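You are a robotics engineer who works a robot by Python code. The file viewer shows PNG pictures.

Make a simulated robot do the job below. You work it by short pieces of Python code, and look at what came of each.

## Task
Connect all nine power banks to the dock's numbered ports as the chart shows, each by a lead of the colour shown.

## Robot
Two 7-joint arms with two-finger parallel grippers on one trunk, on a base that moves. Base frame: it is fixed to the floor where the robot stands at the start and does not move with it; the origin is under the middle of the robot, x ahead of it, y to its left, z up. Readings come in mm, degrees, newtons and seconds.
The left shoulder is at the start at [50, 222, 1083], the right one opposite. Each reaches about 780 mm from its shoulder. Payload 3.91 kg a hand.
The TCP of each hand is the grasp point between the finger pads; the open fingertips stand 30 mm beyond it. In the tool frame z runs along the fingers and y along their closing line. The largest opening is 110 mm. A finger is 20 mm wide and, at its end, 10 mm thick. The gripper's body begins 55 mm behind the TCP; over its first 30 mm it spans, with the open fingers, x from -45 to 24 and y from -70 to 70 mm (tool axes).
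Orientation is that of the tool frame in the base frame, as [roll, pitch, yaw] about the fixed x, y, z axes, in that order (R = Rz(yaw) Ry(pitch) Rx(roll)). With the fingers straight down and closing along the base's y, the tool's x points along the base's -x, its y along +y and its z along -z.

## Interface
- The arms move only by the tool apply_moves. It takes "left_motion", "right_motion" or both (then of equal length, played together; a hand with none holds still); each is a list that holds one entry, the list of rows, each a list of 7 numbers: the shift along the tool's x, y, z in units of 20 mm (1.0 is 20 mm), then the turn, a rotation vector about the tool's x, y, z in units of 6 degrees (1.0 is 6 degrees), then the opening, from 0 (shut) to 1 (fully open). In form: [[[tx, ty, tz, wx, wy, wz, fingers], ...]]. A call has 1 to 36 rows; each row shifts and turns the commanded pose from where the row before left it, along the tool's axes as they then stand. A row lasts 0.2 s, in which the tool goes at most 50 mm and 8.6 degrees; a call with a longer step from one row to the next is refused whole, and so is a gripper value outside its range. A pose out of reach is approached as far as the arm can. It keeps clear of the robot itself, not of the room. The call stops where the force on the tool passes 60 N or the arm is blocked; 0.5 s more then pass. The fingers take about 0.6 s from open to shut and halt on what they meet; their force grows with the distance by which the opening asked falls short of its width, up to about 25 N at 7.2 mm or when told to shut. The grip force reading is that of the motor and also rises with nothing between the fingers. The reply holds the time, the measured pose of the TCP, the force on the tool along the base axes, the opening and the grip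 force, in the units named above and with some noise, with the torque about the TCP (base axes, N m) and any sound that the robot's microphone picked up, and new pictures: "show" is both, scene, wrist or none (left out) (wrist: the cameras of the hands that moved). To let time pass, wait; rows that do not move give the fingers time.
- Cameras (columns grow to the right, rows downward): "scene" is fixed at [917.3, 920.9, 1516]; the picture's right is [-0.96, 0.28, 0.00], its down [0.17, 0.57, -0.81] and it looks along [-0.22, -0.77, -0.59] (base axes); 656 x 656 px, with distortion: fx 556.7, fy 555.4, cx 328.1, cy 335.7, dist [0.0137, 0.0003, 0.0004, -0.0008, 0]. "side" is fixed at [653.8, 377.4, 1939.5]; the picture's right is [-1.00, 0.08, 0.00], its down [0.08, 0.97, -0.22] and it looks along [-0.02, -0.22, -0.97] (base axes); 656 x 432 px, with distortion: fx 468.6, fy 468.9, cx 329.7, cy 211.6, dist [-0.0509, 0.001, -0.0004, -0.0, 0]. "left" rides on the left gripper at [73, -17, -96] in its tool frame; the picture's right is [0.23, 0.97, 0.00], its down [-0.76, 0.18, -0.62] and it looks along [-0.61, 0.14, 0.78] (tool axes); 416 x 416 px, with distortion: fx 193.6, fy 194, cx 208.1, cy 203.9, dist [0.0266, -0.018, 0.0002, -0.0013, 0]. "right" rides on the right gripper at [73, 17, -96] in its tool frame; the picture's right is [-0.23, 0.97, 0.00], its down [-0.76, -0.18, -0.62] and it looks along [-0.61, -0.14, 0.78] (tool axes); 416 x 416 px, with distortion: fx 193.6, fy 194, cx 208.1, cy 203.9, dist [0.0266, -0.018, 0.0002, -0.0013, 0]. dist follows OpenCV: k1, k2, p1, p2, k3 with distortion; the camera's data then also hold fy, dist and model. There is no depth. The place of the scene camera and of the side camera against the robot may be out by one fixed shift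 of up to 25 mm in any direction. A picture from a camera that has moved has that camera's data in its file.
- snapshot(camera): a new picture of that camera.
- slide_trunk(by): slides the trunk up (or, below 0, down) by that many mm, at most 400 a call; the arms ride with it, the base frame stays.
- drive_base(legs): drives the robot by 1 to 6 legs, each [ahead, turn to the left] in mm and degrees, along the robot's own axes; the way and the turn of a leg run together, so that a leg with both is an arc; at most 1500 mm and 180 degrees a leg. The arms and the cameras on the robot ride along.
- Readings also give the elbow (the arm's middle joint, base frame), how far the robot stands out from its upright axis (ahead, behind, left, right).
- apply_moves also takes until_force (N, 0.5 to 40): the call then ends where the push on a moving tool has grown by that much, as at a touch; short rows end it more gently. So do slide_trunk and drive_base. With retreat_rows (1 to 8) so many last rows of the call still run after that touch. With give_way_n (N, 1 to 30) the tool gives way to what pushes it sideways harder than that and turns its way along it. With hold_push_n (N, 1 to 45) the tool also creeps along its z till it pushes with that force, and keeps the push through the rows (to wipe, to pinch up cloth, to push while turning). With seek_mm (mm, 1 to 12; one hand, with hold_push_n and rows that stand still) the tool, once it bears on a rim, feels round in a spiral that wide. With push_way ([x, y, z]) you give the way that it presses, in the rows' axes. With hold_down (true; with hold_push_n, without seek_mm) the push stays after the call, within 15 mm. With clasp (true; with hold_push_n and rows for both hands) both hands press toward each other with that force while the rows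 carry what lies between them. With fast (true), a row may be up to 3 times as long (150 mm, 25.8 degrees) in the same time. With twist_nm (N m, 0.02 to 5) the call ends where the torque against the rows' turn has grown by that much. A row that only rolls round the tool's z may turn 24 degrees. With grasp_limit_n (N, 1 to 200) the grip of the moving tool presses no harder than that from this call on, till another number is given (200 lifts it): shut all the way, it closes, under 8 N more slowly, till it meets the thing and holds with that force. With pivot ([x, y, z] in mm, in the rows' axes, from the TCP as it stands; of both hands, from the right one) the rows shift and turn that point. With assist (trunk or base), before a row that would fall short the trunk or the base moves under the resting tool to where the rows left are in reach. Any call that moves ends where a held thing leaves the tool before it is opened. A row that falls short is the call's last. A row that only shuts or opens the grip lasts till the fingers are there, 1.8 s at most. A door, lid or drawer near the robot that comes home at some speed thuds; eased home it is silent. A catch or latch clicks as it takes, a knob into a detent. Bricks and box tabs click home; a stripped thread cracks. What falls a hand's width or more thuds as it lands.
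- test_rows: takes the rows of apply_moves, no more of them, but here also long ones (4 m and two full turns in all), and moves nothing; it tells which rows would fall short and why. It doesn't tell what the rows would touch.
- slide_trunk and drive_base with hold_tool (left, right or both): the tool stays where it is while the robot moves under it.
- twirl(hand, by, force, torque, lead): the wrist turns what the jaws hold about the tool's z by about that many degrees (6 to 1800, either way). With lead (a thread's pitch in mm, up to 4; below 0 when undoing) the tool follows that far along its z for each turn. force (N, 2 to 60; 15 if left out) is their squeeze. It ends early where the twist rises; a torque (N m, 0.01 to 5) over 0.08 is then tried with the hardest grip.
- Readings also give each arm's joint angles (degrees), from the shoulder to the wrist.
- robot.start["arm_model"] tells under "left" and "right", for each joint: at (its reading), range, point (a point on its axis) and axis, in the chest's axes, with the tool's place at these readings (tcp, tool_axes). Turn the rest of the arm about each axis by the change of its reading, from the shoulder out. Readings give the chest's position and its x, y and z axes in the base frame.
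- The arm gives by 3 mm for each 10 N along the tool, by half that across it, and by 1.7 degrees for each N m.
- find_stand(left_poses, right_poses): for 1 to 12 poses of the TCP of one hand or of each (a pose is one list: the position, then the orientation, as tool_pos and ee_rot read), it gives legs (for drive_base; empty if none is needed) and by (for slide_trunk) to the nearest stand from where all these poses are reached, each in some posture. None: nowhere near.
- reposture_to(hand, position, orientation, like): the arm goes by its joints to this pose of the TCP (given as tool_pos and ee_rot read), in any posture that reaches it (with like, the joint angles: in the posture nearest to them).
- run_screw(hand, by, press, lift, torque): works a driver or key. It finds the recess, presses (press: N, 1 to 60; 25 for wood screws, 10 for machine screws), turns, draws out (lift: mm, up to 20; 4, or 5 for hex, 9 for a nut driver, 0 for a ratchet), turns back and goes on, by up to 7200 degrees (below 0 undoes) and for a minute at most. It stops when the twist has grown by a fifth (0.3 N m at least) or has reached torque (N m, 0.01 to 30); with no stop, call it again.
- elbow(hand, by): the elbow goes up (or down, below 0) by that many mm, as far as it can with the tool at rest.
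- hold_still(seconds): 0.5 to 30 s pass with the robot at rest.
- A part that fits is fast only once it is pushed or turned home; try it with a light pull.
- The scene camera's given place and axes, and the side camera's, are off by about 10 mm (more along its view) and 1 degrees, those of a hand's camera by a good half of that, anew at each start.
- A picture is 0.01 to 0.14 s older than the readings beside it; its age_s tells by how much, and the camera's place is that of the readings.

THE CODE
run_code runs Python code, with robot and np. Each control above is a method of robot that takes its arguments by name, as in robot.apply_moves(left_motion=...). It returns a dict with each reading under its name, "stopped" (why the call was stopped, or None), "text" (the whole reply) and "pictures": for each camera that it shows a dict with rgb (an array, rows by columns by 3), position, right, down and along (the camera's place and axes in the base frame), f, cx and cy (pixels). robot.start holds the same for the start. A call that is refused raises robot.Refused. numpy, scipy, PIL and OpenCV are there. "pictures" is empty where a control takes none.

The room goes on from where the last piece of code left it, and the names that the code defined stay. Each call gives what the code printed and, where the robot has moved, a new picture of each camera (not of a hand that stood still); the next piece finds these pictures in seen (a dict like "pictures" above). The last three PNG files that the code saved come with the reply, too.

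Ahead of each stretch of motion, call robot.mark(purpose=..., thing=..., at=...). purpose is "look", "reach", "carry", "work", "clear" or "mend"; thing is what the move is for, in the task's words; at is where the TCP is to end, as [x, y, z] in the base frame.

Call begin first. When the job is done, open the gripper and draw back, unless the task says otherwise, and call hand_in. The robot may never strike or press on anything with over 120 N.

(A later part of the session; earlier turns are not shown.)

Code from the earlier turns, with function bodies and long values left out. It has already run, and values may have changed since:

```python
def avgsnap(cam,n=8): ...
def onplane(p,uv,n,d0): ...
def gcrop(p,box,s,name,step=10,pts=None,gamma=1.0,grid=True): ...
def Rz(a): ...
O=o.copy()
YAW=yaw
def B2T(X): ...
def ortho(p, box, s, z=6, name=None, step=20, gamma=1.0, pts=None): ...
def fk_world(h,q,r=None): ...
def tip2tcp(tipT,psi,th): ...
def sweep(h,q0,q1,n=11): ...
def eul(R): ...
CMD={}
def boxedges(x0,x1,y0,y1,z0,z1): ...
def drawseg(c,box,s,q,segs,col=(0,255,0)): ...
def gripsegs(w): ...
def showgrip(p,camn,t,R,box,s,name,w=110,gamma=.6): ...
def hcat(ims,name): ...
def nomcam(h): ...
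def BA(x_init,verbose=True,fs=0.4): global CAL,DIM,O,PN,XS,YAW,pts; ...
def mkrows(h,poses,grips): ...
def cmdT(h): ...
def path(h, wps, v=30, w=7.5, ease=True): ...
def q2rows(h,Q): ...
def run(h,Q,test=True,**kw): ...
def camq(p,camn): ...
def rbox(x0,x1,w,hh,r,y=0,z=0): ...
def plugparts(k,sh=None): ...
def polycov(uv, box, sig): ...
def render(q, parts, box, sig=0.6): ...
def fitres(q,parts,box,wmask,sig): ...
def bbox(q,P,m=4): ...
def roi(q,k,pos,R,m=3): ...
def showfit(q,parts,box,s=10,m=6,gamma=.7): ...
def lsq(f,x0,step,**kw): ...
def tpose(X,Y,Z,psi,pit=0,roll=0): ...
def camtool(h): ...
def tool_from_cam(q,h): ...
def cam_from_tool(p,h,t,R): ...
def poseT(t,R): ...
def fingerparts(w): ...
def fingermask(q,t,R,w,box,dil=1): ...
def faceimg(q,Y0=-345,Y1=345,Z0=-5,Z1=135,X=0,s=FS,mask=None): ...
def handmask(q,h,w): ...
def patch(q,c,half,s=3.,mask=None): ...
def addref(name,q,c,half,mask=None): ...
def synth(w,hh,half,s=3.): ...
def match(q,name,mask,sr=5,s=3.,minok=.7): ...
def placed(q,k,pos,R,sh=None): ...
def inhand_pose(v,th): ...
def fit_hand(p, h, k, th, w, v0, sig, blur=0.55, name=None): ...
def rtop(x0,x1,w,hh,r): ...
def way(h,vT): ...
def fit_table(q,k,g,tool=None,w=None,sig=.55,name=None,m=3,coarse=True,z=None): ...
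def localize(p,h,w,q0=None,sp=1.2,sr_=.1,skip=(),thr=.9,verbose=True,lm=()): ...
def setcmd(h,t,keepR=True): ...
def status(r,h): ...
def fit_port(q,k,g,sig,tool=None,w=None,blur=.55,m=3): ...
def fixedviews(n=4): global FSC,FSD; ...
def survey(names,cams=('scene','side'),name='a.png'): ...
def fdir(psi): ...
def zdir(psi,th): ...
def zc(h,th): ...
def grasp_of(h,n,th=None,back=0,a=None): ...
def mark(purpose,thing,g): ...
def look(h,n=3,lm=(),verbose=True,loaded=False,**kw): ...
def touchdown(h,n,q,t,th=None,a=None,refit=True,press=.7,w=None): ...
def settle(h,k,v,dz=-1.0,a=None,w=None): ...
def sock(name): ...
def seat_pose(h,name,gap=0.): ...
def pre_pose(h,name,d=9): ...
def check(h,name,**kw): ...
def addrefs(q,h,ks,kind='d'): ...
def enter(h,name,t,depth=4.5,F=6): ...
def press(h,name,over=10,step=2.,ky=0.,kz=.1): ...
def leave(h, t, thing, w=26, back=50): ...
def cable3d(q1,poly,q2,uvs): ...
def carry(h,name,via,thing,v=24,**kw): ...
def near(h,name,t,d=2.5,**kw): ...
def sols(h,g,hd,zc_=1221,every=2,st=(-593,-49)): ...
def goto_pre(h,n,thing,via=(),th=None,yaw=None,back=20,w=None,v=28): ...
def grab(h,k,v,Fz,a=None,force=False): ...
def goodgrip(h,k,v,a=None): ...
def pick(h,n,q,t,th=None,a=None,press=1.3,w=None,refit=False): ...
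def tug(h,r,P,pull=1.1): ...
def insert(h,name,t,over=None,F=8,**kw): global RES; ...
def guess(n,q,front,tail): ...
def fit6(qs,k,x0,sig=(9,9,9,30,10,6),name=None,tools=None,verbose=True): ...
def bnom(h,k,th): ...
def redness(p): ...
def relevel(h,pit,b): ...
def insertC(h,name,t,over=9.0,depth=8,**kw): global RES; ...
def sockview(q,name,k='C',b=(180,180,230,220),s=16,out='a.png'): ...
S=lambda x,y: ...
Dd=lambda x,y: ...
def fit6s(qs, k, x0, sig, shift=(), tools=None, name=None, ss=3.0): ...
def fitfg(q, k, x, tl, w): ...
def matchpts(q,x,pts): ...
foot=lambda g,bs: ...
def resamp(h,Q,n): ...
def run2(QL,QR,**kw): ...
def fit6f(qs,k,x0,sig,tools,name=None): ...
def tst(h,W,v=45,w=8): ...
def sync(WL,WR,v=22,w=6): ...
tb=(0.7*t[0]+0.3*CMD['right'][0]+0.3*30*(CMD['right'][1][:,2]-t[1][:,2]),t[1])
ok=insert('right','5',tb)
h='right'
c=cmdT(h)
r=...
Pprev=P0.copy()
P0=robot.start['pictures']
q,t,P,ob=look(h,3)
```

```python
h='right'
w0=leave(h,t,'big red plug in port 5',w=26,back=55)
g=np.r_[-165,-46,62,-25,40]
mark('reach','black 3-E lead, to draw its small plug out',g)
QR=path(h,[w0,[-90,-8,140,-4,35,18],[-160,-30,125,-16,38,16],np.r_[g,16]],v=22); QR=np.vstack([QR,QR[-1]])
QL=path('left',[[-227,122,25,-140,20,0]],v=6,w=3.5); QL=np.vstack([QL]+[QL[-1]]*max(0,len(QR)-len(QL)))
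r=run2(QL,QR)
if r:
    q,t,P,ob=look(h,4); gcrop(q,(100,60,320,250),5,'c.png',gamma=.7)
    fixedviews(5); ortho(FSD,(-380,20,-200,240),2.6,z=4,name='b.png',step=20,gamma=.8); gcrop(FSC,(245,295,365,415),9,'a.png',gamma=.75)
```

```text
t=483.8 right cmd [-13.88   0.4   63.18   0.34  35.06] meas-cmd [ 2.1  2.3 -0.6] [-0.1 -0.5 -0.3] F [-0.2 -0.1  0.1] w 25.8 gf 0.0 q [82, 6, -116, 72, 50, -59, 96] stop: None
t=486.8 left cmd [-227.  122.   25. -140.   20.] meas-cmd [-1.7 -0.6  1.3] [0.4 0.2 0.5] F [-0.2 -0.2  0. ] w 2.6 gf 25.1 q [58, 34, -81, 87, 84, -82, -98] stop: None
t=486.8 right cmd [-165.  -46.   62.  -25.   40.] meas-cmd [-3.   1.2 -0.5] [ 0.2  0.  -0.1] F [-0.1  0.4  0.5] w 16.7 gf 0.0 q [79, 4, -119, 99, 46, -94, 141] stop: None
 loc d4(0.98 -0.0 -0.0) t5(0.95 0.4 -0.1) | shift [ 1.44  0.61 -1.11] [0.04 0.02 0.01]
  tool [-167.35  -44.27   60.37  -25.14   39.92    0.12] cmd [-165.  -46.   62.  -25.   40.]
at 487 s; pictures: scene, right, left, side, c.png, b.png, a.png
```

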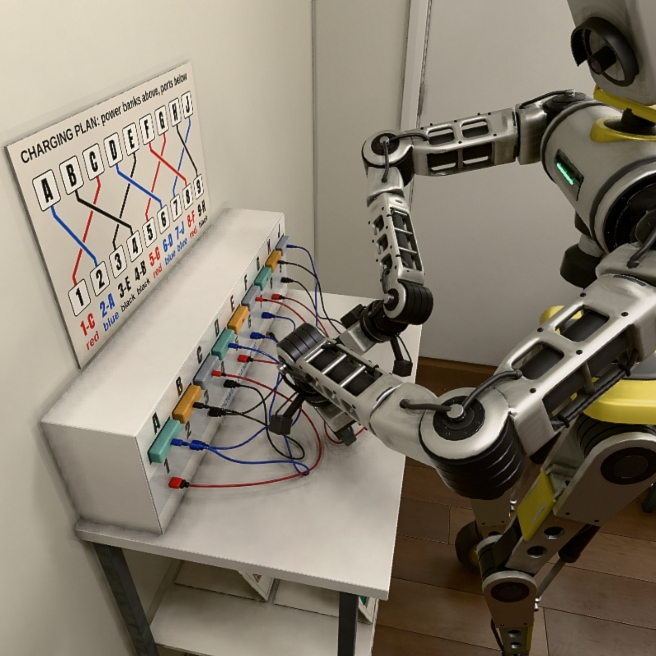

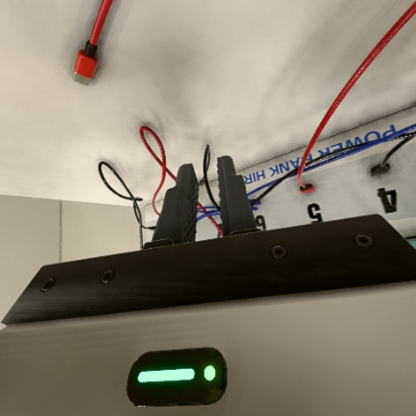

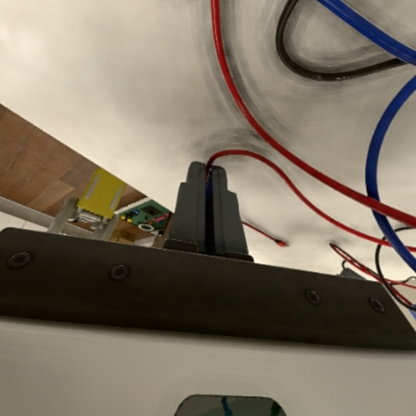

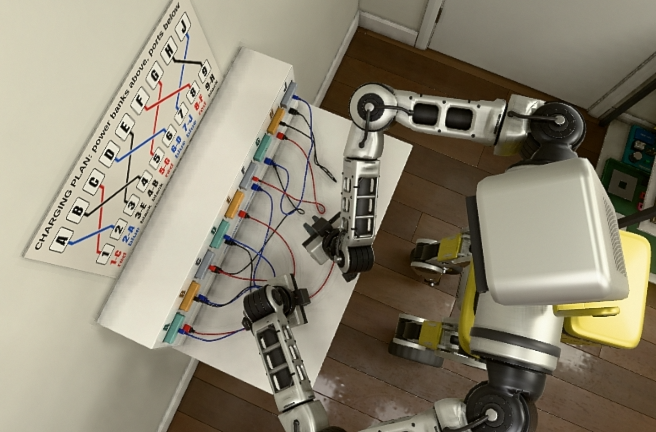

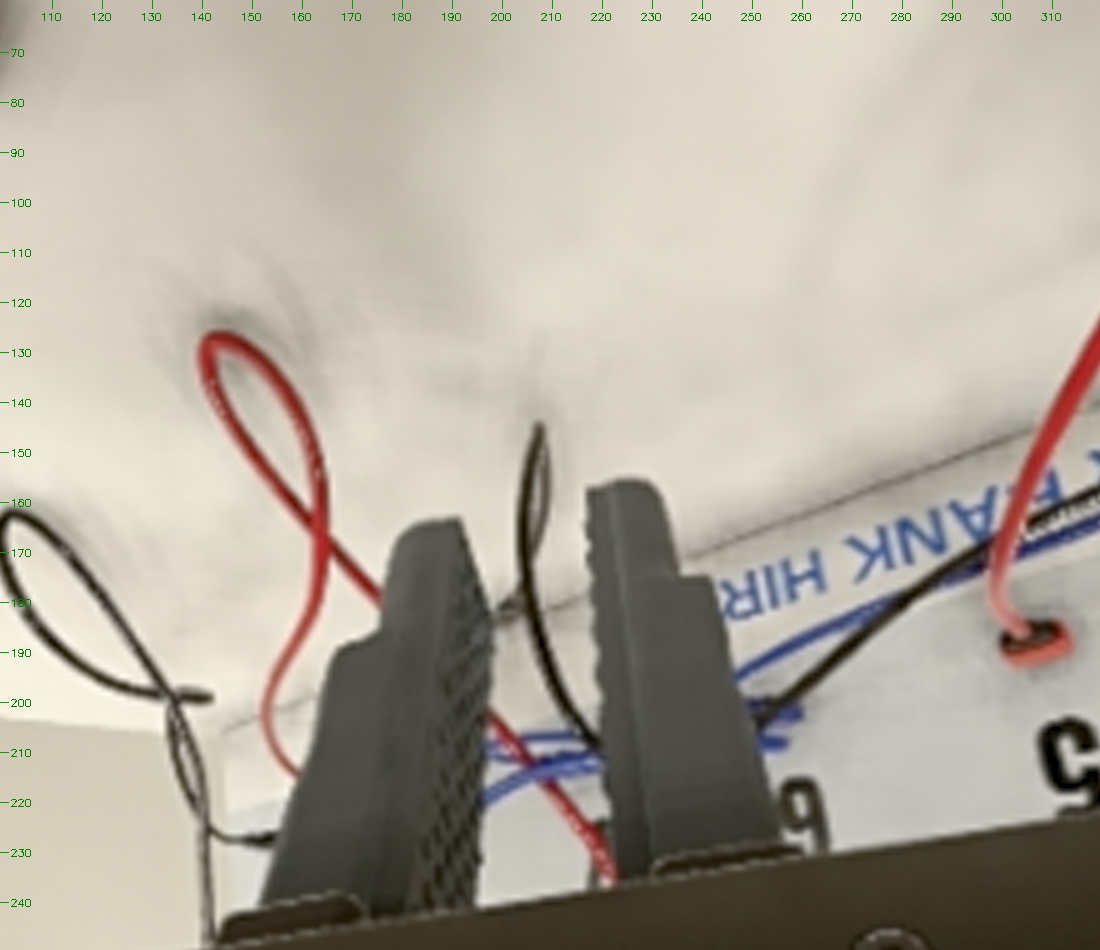

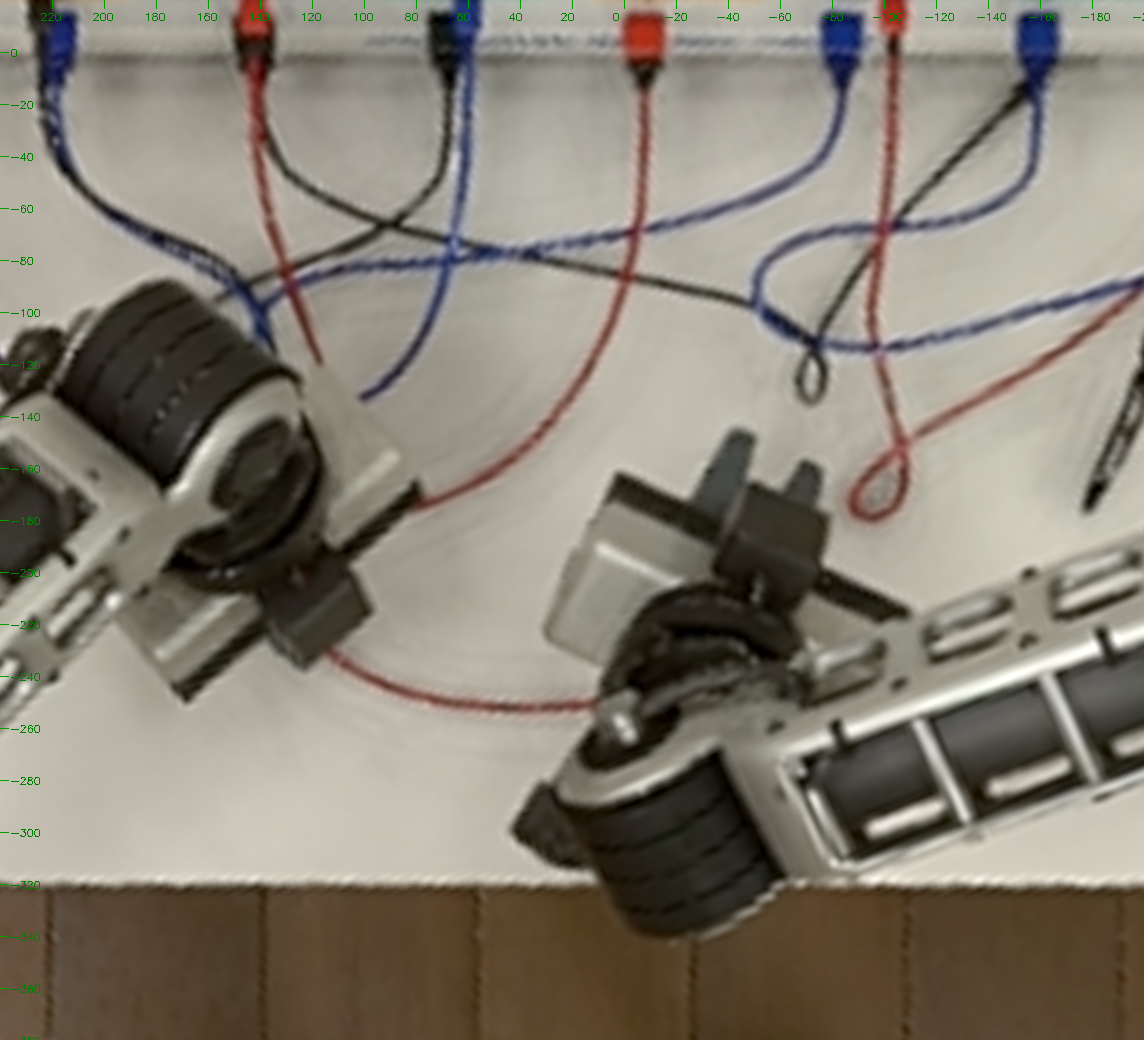

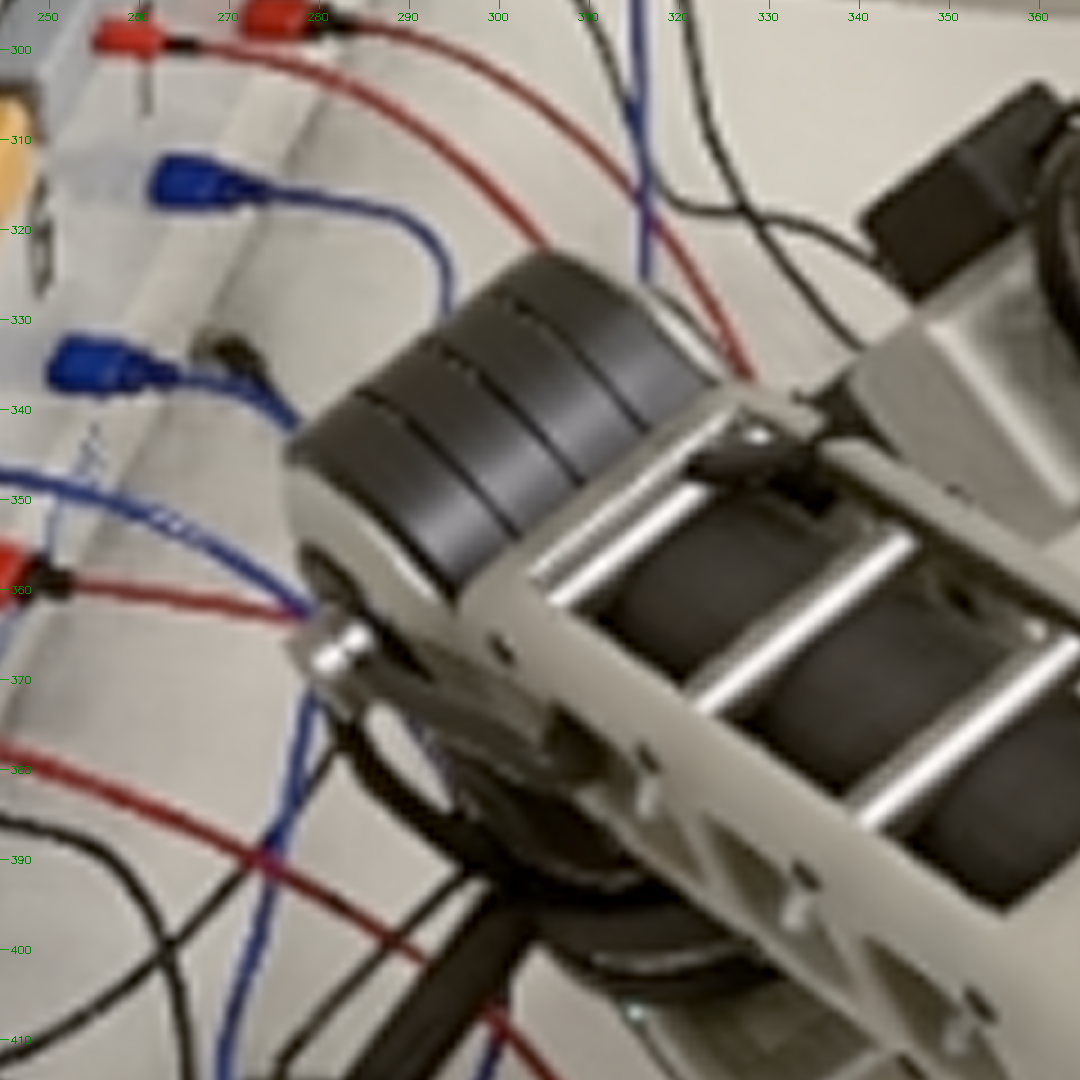

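```python
qK=q
gcrop(FSD,(280,190,315,222),24,'a.png',gamma=.75,step=5)
gcrop(q,(190,135,235,220),10,'b.png',gamma=.6)
print(B2T(onplane(q,(81,78),[0,0,1],O[2]+3)),B2T(onplane(q,(92,44),[0,0,1],O[2]+3)))
```

```text
[-234.39  -81.01    3.  ] [-239.62  -56.33    3.  ]
at 487 s; pictures: a.png, b.png
```

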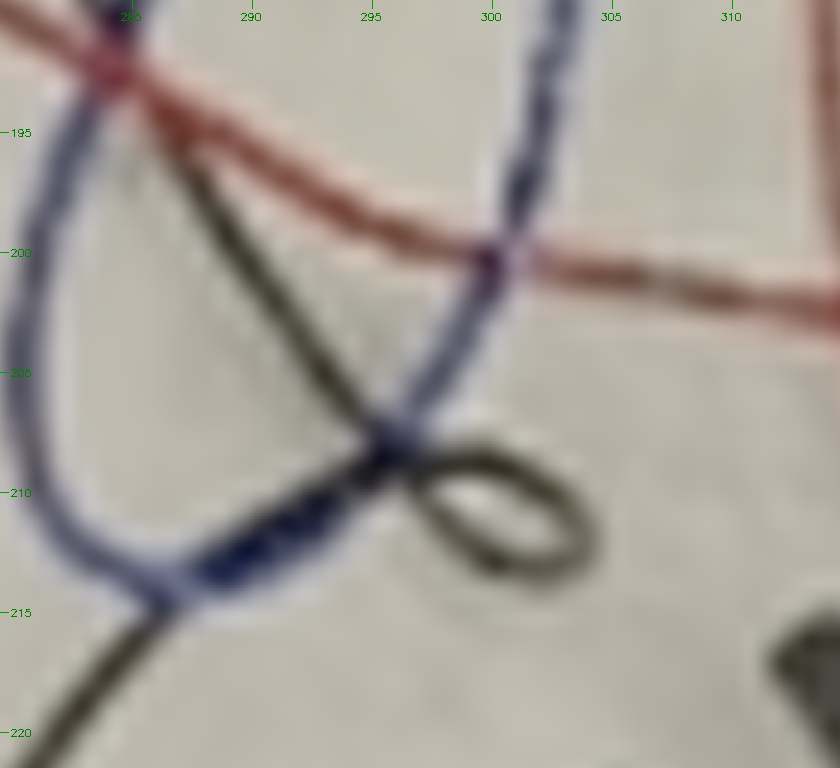

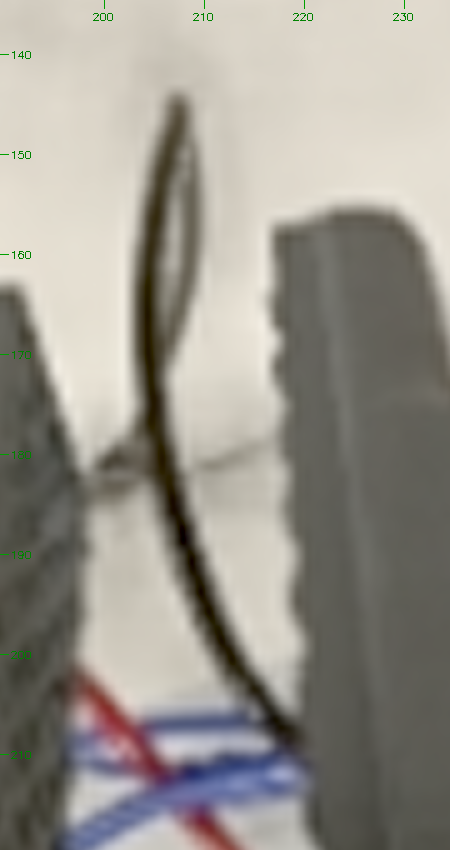

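```python
for z in (8,14,20,26): print(z,B2T(onplane(q,(207.6,145),[0,0,1],O[2]+z)).round(1))
for px,z in (((304,211.5),50),((303,213),30),((301,213),20),((298.5,211.3),13),((296,208.5),8),((292,203),3),((296,208.5),88)): print(px,B2T(onplane(FSD,px,[0,0,1],O[2]+z)).round(1))
k2=[(296,208.5),(299,208.6),(302,210),(304,211.5),(303,213),(301,213),(298.5,211.3),(296,208.5),(292,203)]
print(cable3d(FSD,k2,q,[(207.5,145),(205.5,155),(204.3,168),(205.3,180),(209,193),(214,203),(219,209)]).round(1))
```

```text
8 [-116.4  -70.6    8. ]
14 [-125.8  -65.    14. ]
20 [-135.2  -59.4   20. ]
26 [-144.7  -53.9   26. ]
(304, 211.5) [-140.3  -65.1   50. ]
(303, 213) [-136.9  -64.7   30. ]
(301, 213) [-131.   -64.7   20. ]
(298.5, 211.3) [-122.5  -67.6   13. ]
(296, 208.5) [-113.1  -72.6    8. ]
(292, 203) [-97.3 -82.6   3. ]
(296, 208.5) [-125.7  -56.6   88. ]
[[-112.7  -73.     5.6    0.2]
 [-120.8  -72.4   20.4    0.1]
 [-132.8  -68.7   39.4    0. ]
 [-140.9  -64.2   54.8    0.2]
 [-142.7  -61.4   68.2    0.1]
 [-143.9  -57.2   78.4    0. ]
 [-131.8  -60.4   82.     0. ]]
at 487 s; pictures: none, as the robot has not moved
```

```python
h='right'; setcmd(h,t)
g=np.r_[-127.5,-66.5,13,-25,45]
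mark('reach','black 3-E lead, to draw its small plug out',g)
Q=path(h,[[-152,-55,38,-25,44,16],np.r_[g,16]],v=14); r=run(h,np.vstack([Q,Q[-1]]))
q,t,P,ob=look(h,3); gcrop(q,(150,110,270,250),7,'a.png',gamma=.6)
fixedviews(4); ortho(FSD,(-260,-40,-140,40),5,z=20,name='b.png',step=20,gamma=.8)
```

```text
t=488.4 right cmd [-127.5  -66.5   13.   -25.    45. ] meas-cmd [-0.1 -0.4  2.6] [ 0.2  0.  -0.4] F [-0.1 -0.2  1. ] w 16.7 gf 0.0 q [73, 5, -122, 89, 37, -89, 139] stop: None
 loc t1(0.94 -0.0 0.0) t2(0.95 -0.1 0.1) t3(0.94 0.1 -0.0) t4(0.96 0.0 -0.1) t5(0.95 0.1 -0.0) | shift [ 0.87  0.55 -0.8 ] [0.03 0.01 0.  ]
  tool [-126.93  -66.62   14.07  -25.32   44.91    0.22] cmd [-127.5  -66.5   13.   -25.    45. ]
at 488 s; pictures: scene, right, side, a.png, b.png
```

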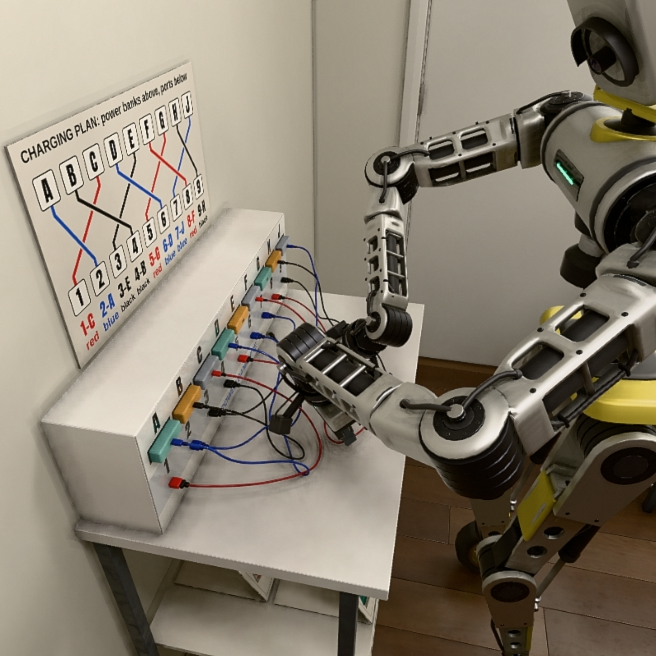

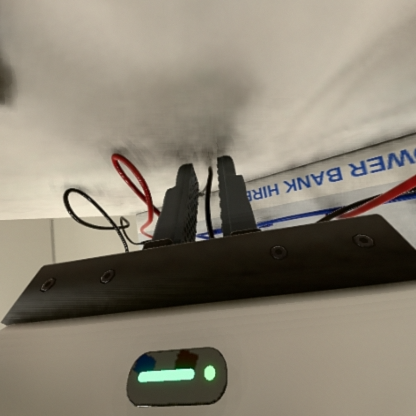

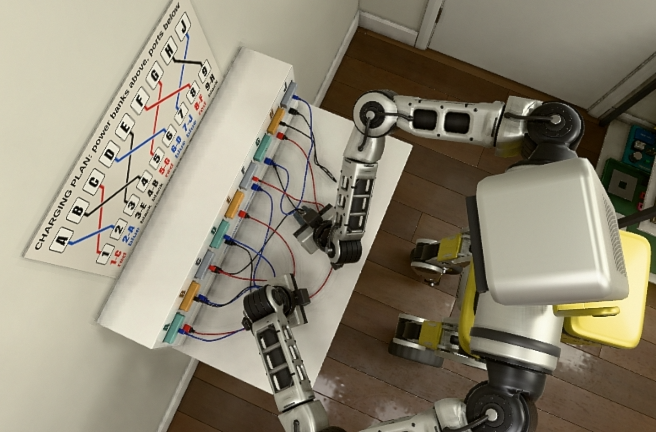

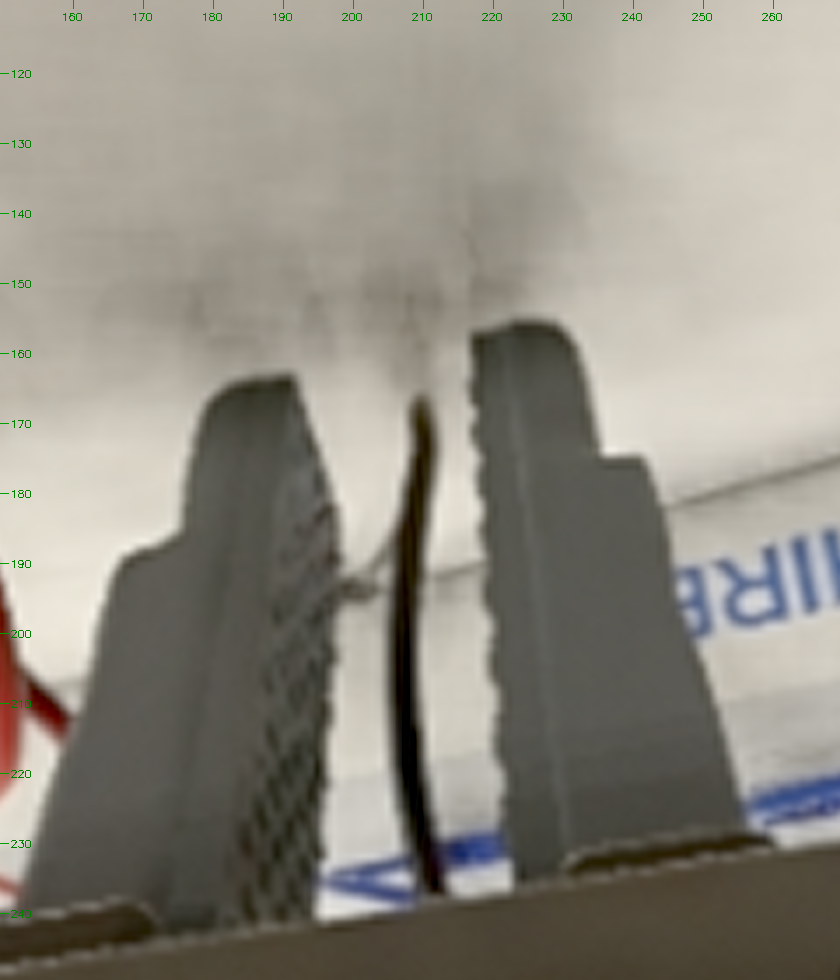

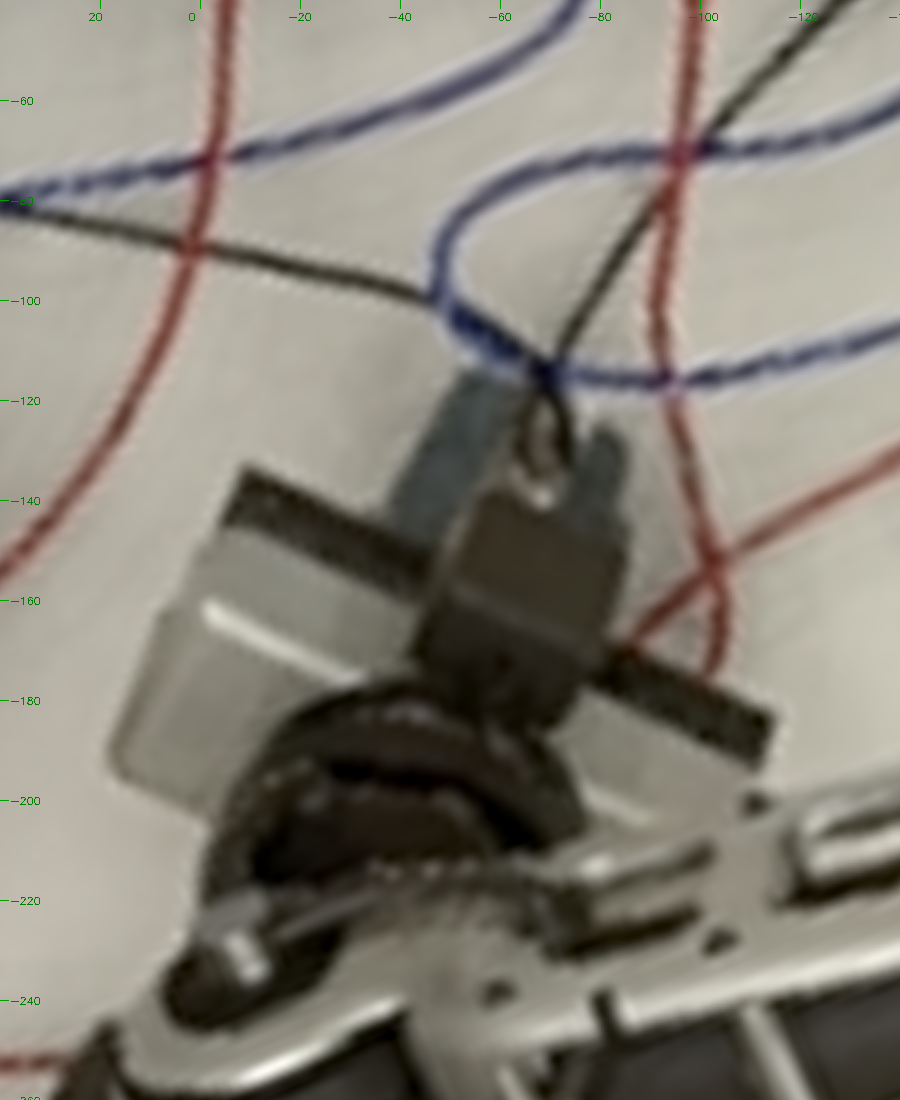

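```python
h='right'
g=np.r_[-124,-67,11,-25,45]
r=run(h,[np.r_[g,13],np.r_[g,0]],show='none'); print(r['right_grip_width'])
if r['right_grip_width']>1.2:
    e=np.r_[-222,-42,32,0,38]; mark('work','black 3-E lead, drawing its small plug out',e)
    r=run(h,path(h,[[-160,-53,22,-22,43,0],[-195,-44,29,-12,40,0],np.r_[e,0]],v=10,w=4),until_force=2.5)
    p=avgsnap(h,3); gcrop(p,(110,90,330,260),5,'a.png',gamma=.6)
    fixedviews(4); ortho(FSD,(-320,0,-200,100),3.5,z=4,name='b.png',step=20,gamma=.8)
```

```text
t=488.9 right cmd [-124.  -67.   11.  -25.   45.] meas-cmd [-1.5 -0.2  1.4] [ 0.2 -0.  -0.3] F [-0.1  0.3 -0.2] w 3.1 gf 24.9 q [73, 5, -123, 88, 37, -88, 138] stop: None
3.1
t=493.1 right cmd [-201.11  -43.24   31.65   -9.41   39.4 ] meas-cmd [0. 0. 0.] [0. 0. 0.] F [1.9 0.1 0.5] w 3.1 gf 24.7 q [76, 7, -124, 108, 34, -89, 138] stop: stopped in row 10 (right hand): the force on the tool changed by as much as was asked; the commanded pose now lies on the row's line, as far along as the tool got
  > stopped in row 10 (right hand): the force on the tool changed by as much as was asked; the commanded pose now lies on the row's line, as far along as the tool got
at 493 s; pictures: scene, right, side, a.png, b.png
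```

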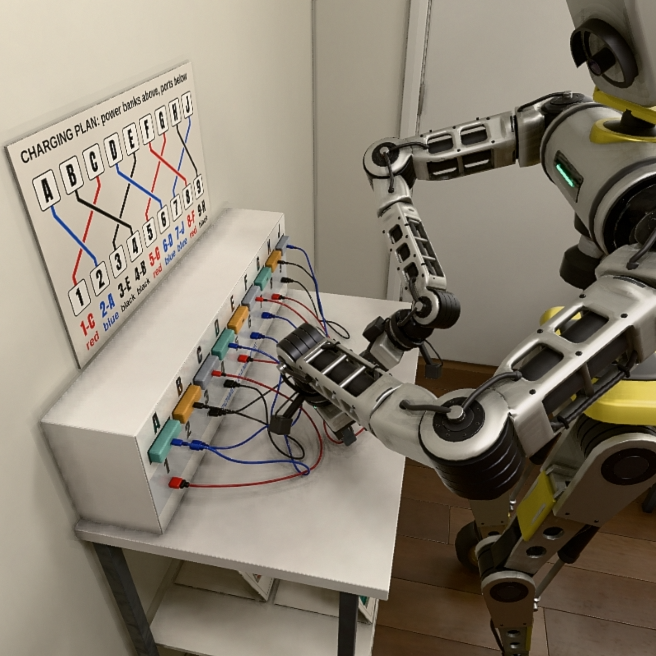

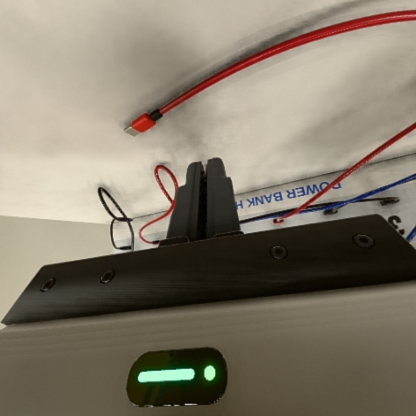

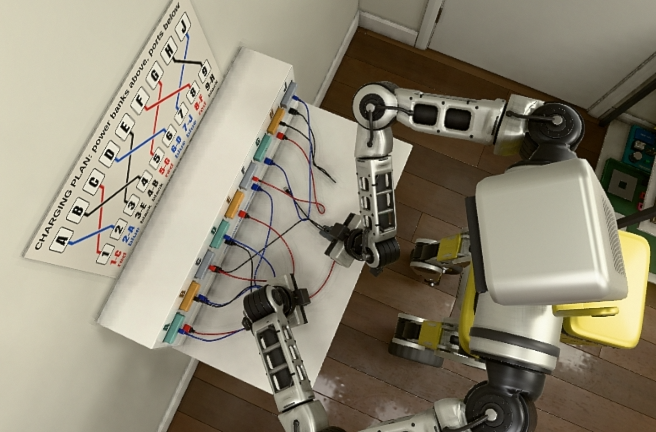

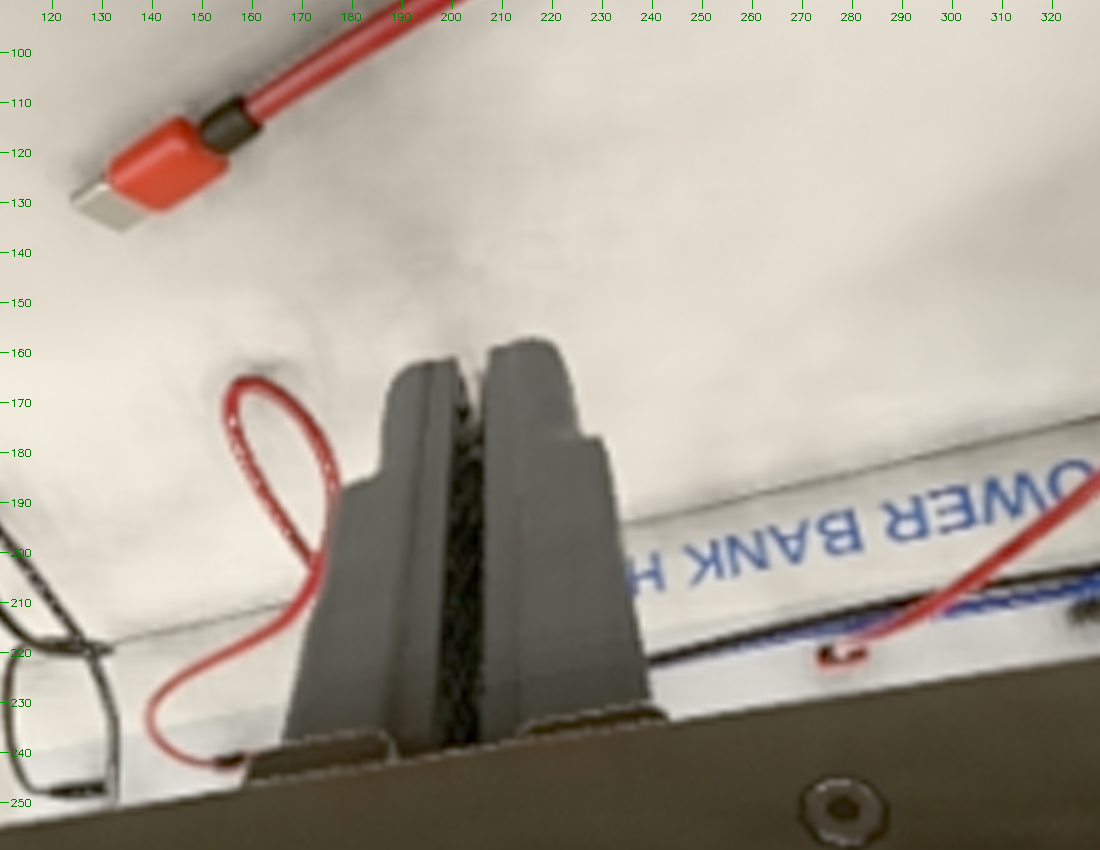

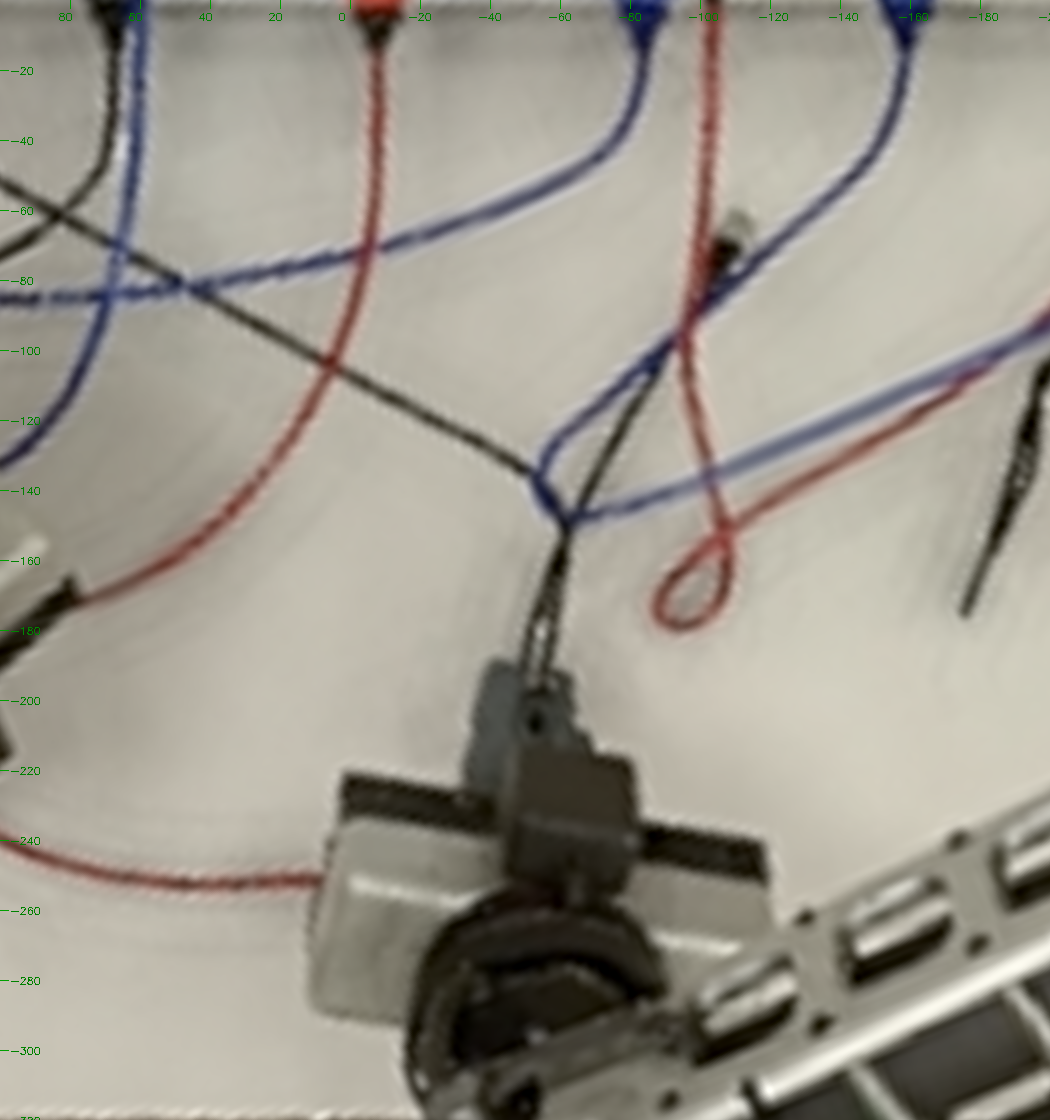

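```python
h='right'; e=np.r_[-196,-38,36,-5,30]
mark('clear','black 3-E lead',e)
r=run(h,path(h,[np.r_[e,0]],v=6,w=5),show='none')
r=run(h,[np.r_[e,20]],show='none')
g=np.r_[-205,-5,62,-40,32]; mark('reach','black 3-E lead, nearer its small plug',g)
Q=path(h,[[-215,-30,55,-12,31,20],np.r_[g,20]],v=16); r=run(h,np.vstack([Q,Q[-1]]))
q,t,P,ob=look(h,4); gcrop(q,(70,60,330,260),4.5,'a.png',gamma=.65)
fixedviews(5); ortho(FSD,(-320,0,-200,100),3.5,z=4,name='b.png',step=20,gamma=.8)
qL,tl,Pl,ob=look('left',3); gcrop(qL,(270,190,416,320),7,'c.png',gamma=.65)
```

```text
t=494.2 right cmd [-196.  -38.   36.   -5.   30.] meas-cmd [-1.8  0.5  0.3] [-0.1 -0.2 -0.3] F [ 0.1 -1.2 -0.9] w 3.1 gf 24.7 q [79, 11, -121, 108, 41, -80, 127] stop: None
t=494.8 right cmd [-196.  -38.   36.   -5.   30.] meas-cmd [-0.7  0.4  0.8] [-0.1 -0.3 -0.2] F [ 0.1 -0.1  0. ] w 19.8 gf 0.1 q [79, 11, -121, 108, 41, -80, 127] stop: None
t=496.9 right cmd [-205.   -5.   62.  -40.   32.] meas-cmd [-0.9 -0.   1. ] [-0.1  0.1 -0.1] F [-1.2 -0.6 -0.6] w 19.8 gf 0.1 q [73, -2, -108, 91, 55, -100, 147] stop: None
no features
  tool [-206.5    -5.24   62.49  -40.13   32.     -0.07] cmd [-205.   -5.   62.  -40.   32.]
no features
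  tool [-228.19  120.61   26.9  -139.43   19.91   -0.54] cmd [-227.  122.   25. -140.   20.]
at 497 s; pictures: scene, right, side, a.png, b.png, c.png
```

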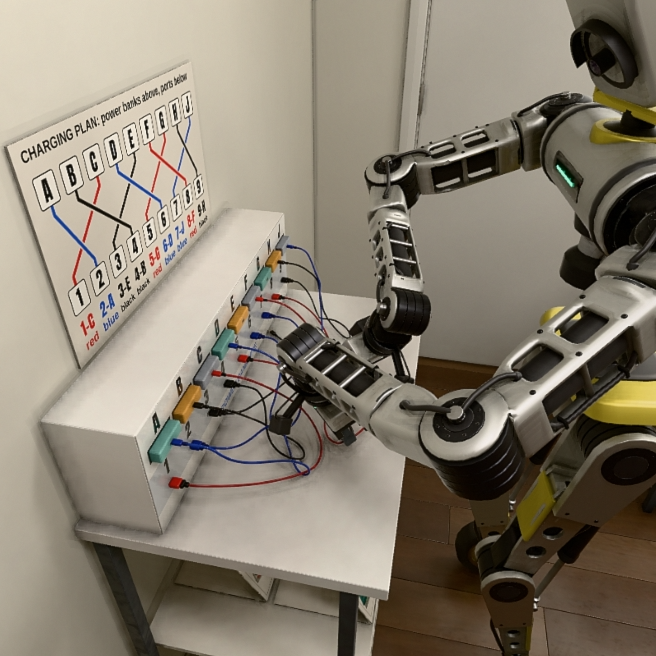

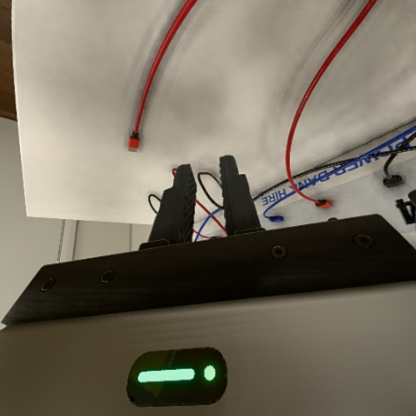

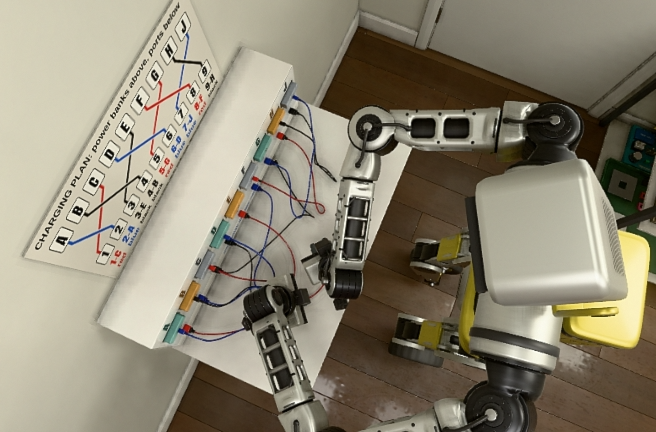

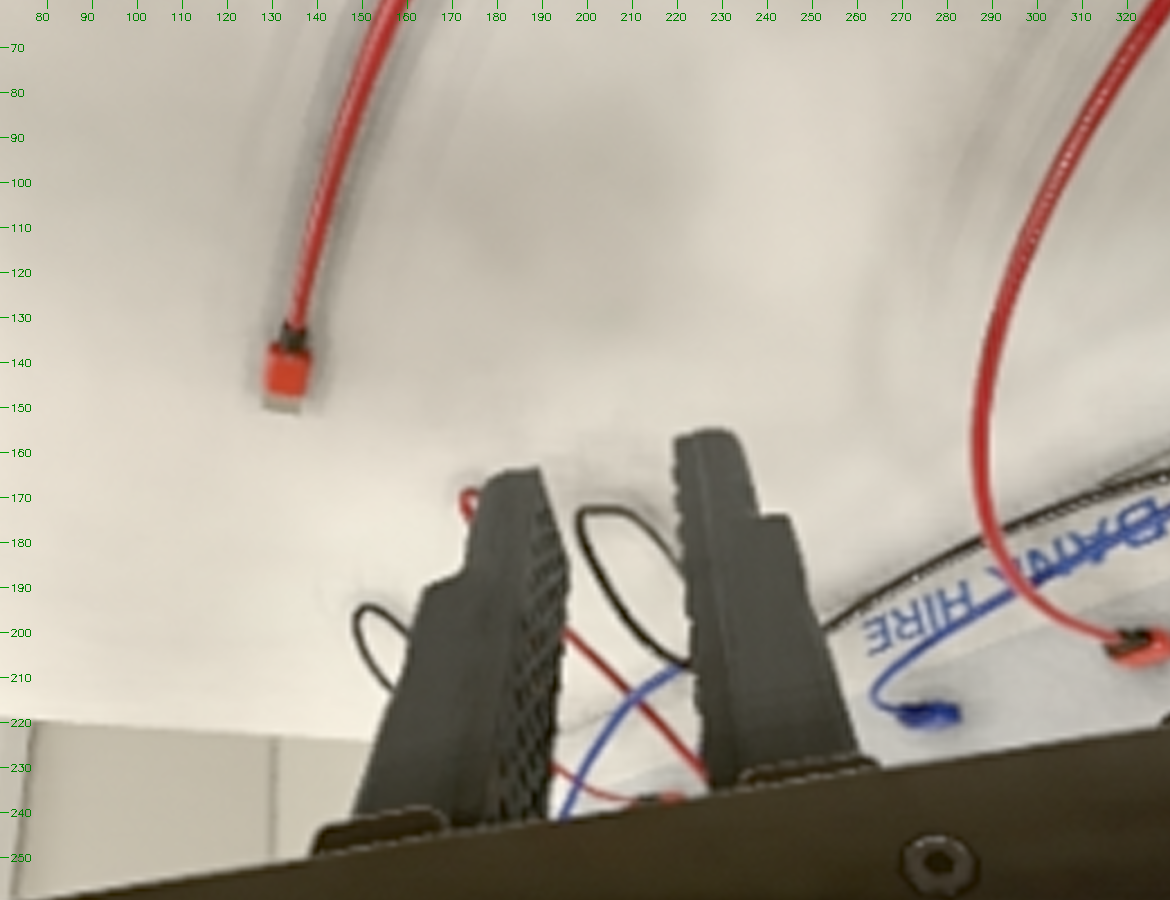

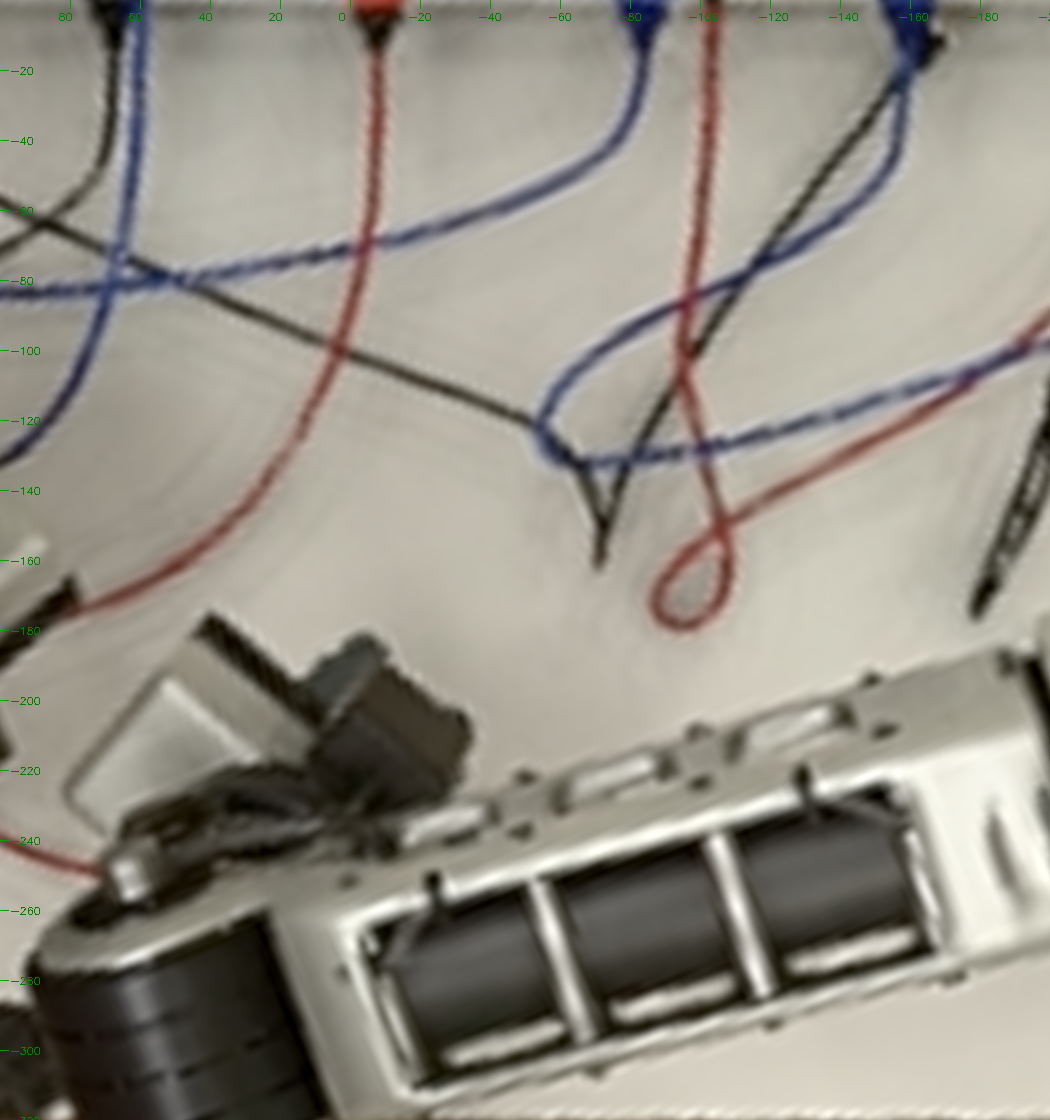

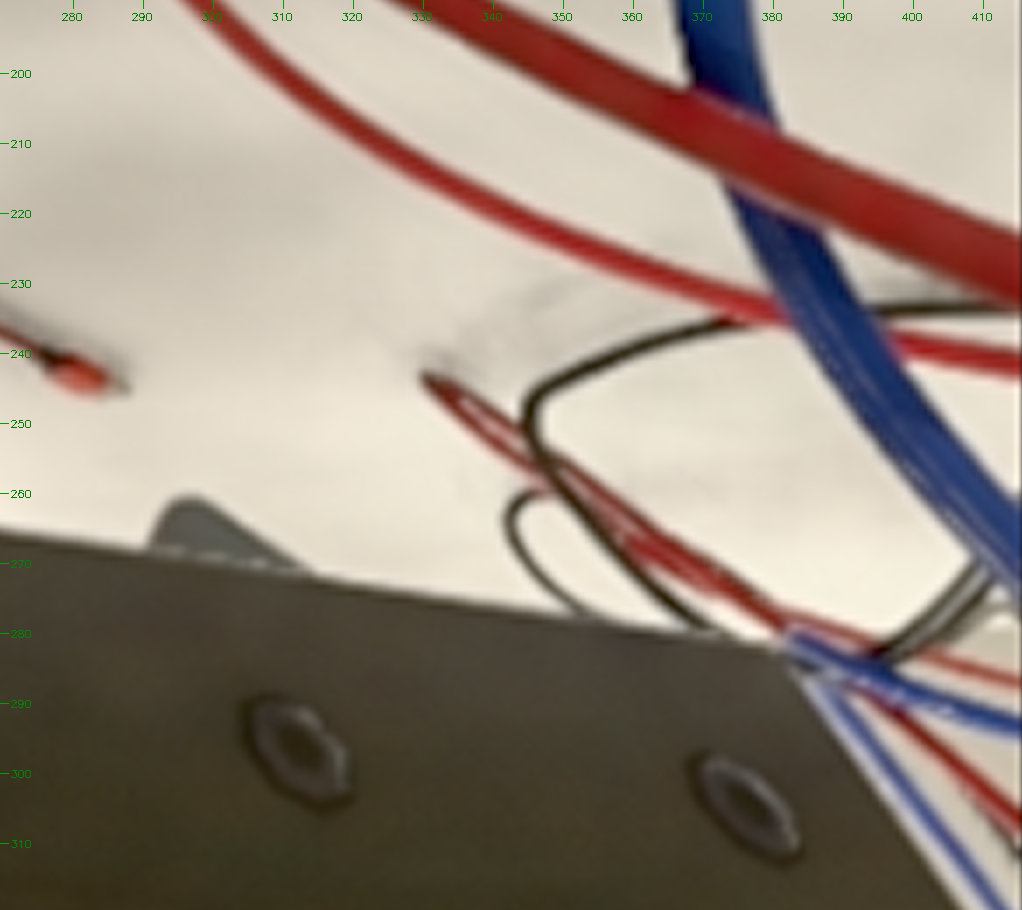

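```python
gl=np.r_[-226,130,7,-108,15]; gr=np.r_[-255,-250,150,-55,10]
mark('mend','black 3-E lead: free the left hand from the red lead',gl)
QL=path('left',[np.r_[gl,0]],v=5,w=4)
QR=path('right',[[-235,-40,115,-42,26,20],[-255,-150,150,-50,16,19],np.r_[gr,19]],v=26)
QL=np.vstack([QL]+[QL[-1]]*max(0,len(QR)-len(QL)))
r=run2(QL,QR)
print(tst('left',[[-226,130,60,-108,15],[-225,20,110,-60,30],[-205,-45,70,-25,45],[-150,-72,14,-25,45],[-198,-48,18,-30,30],[-195,-50,18,-130,20]],v=35))
print(tst('right',[[-230,-190,60,-65,7],[-215,-201,2,-70,7],[-230,-190,60,-65,7],[-237,-65,30,-78,7],[-237,-68,2,-82,7]],v=35))
fixedviews(4); ortho(FSD,(-340,0,-260,200),3,z=4,name='b.png',step=20,gamma=.8)
```

```text
t=500.0 left cmd [-226.  130.    7. -108.   15.] meas-cmd [-0.5 -1.6  2.7] [0.4 0.3 0.4] F [0.7 0.  0.1] w 2.6 gf 25.1 q [53, 41, -79, 96, 74, -72, -64] stop: None
t=500.0 right cmd [-255. -250.  150.  -55.   10.] meas-cmd [-1.3  1.4 -0.2] [-0.1  0.2  0. ] F [-0.  -0.1 -0.2] w 19.8 gf 0.1 q [82, 63, -96, 137, 71, -91, 139] stop: None
(30, 'every row is in reach')
(12, 'every row is in reach')
at 500 s; pictures: scene, right, left, side, b.png
```

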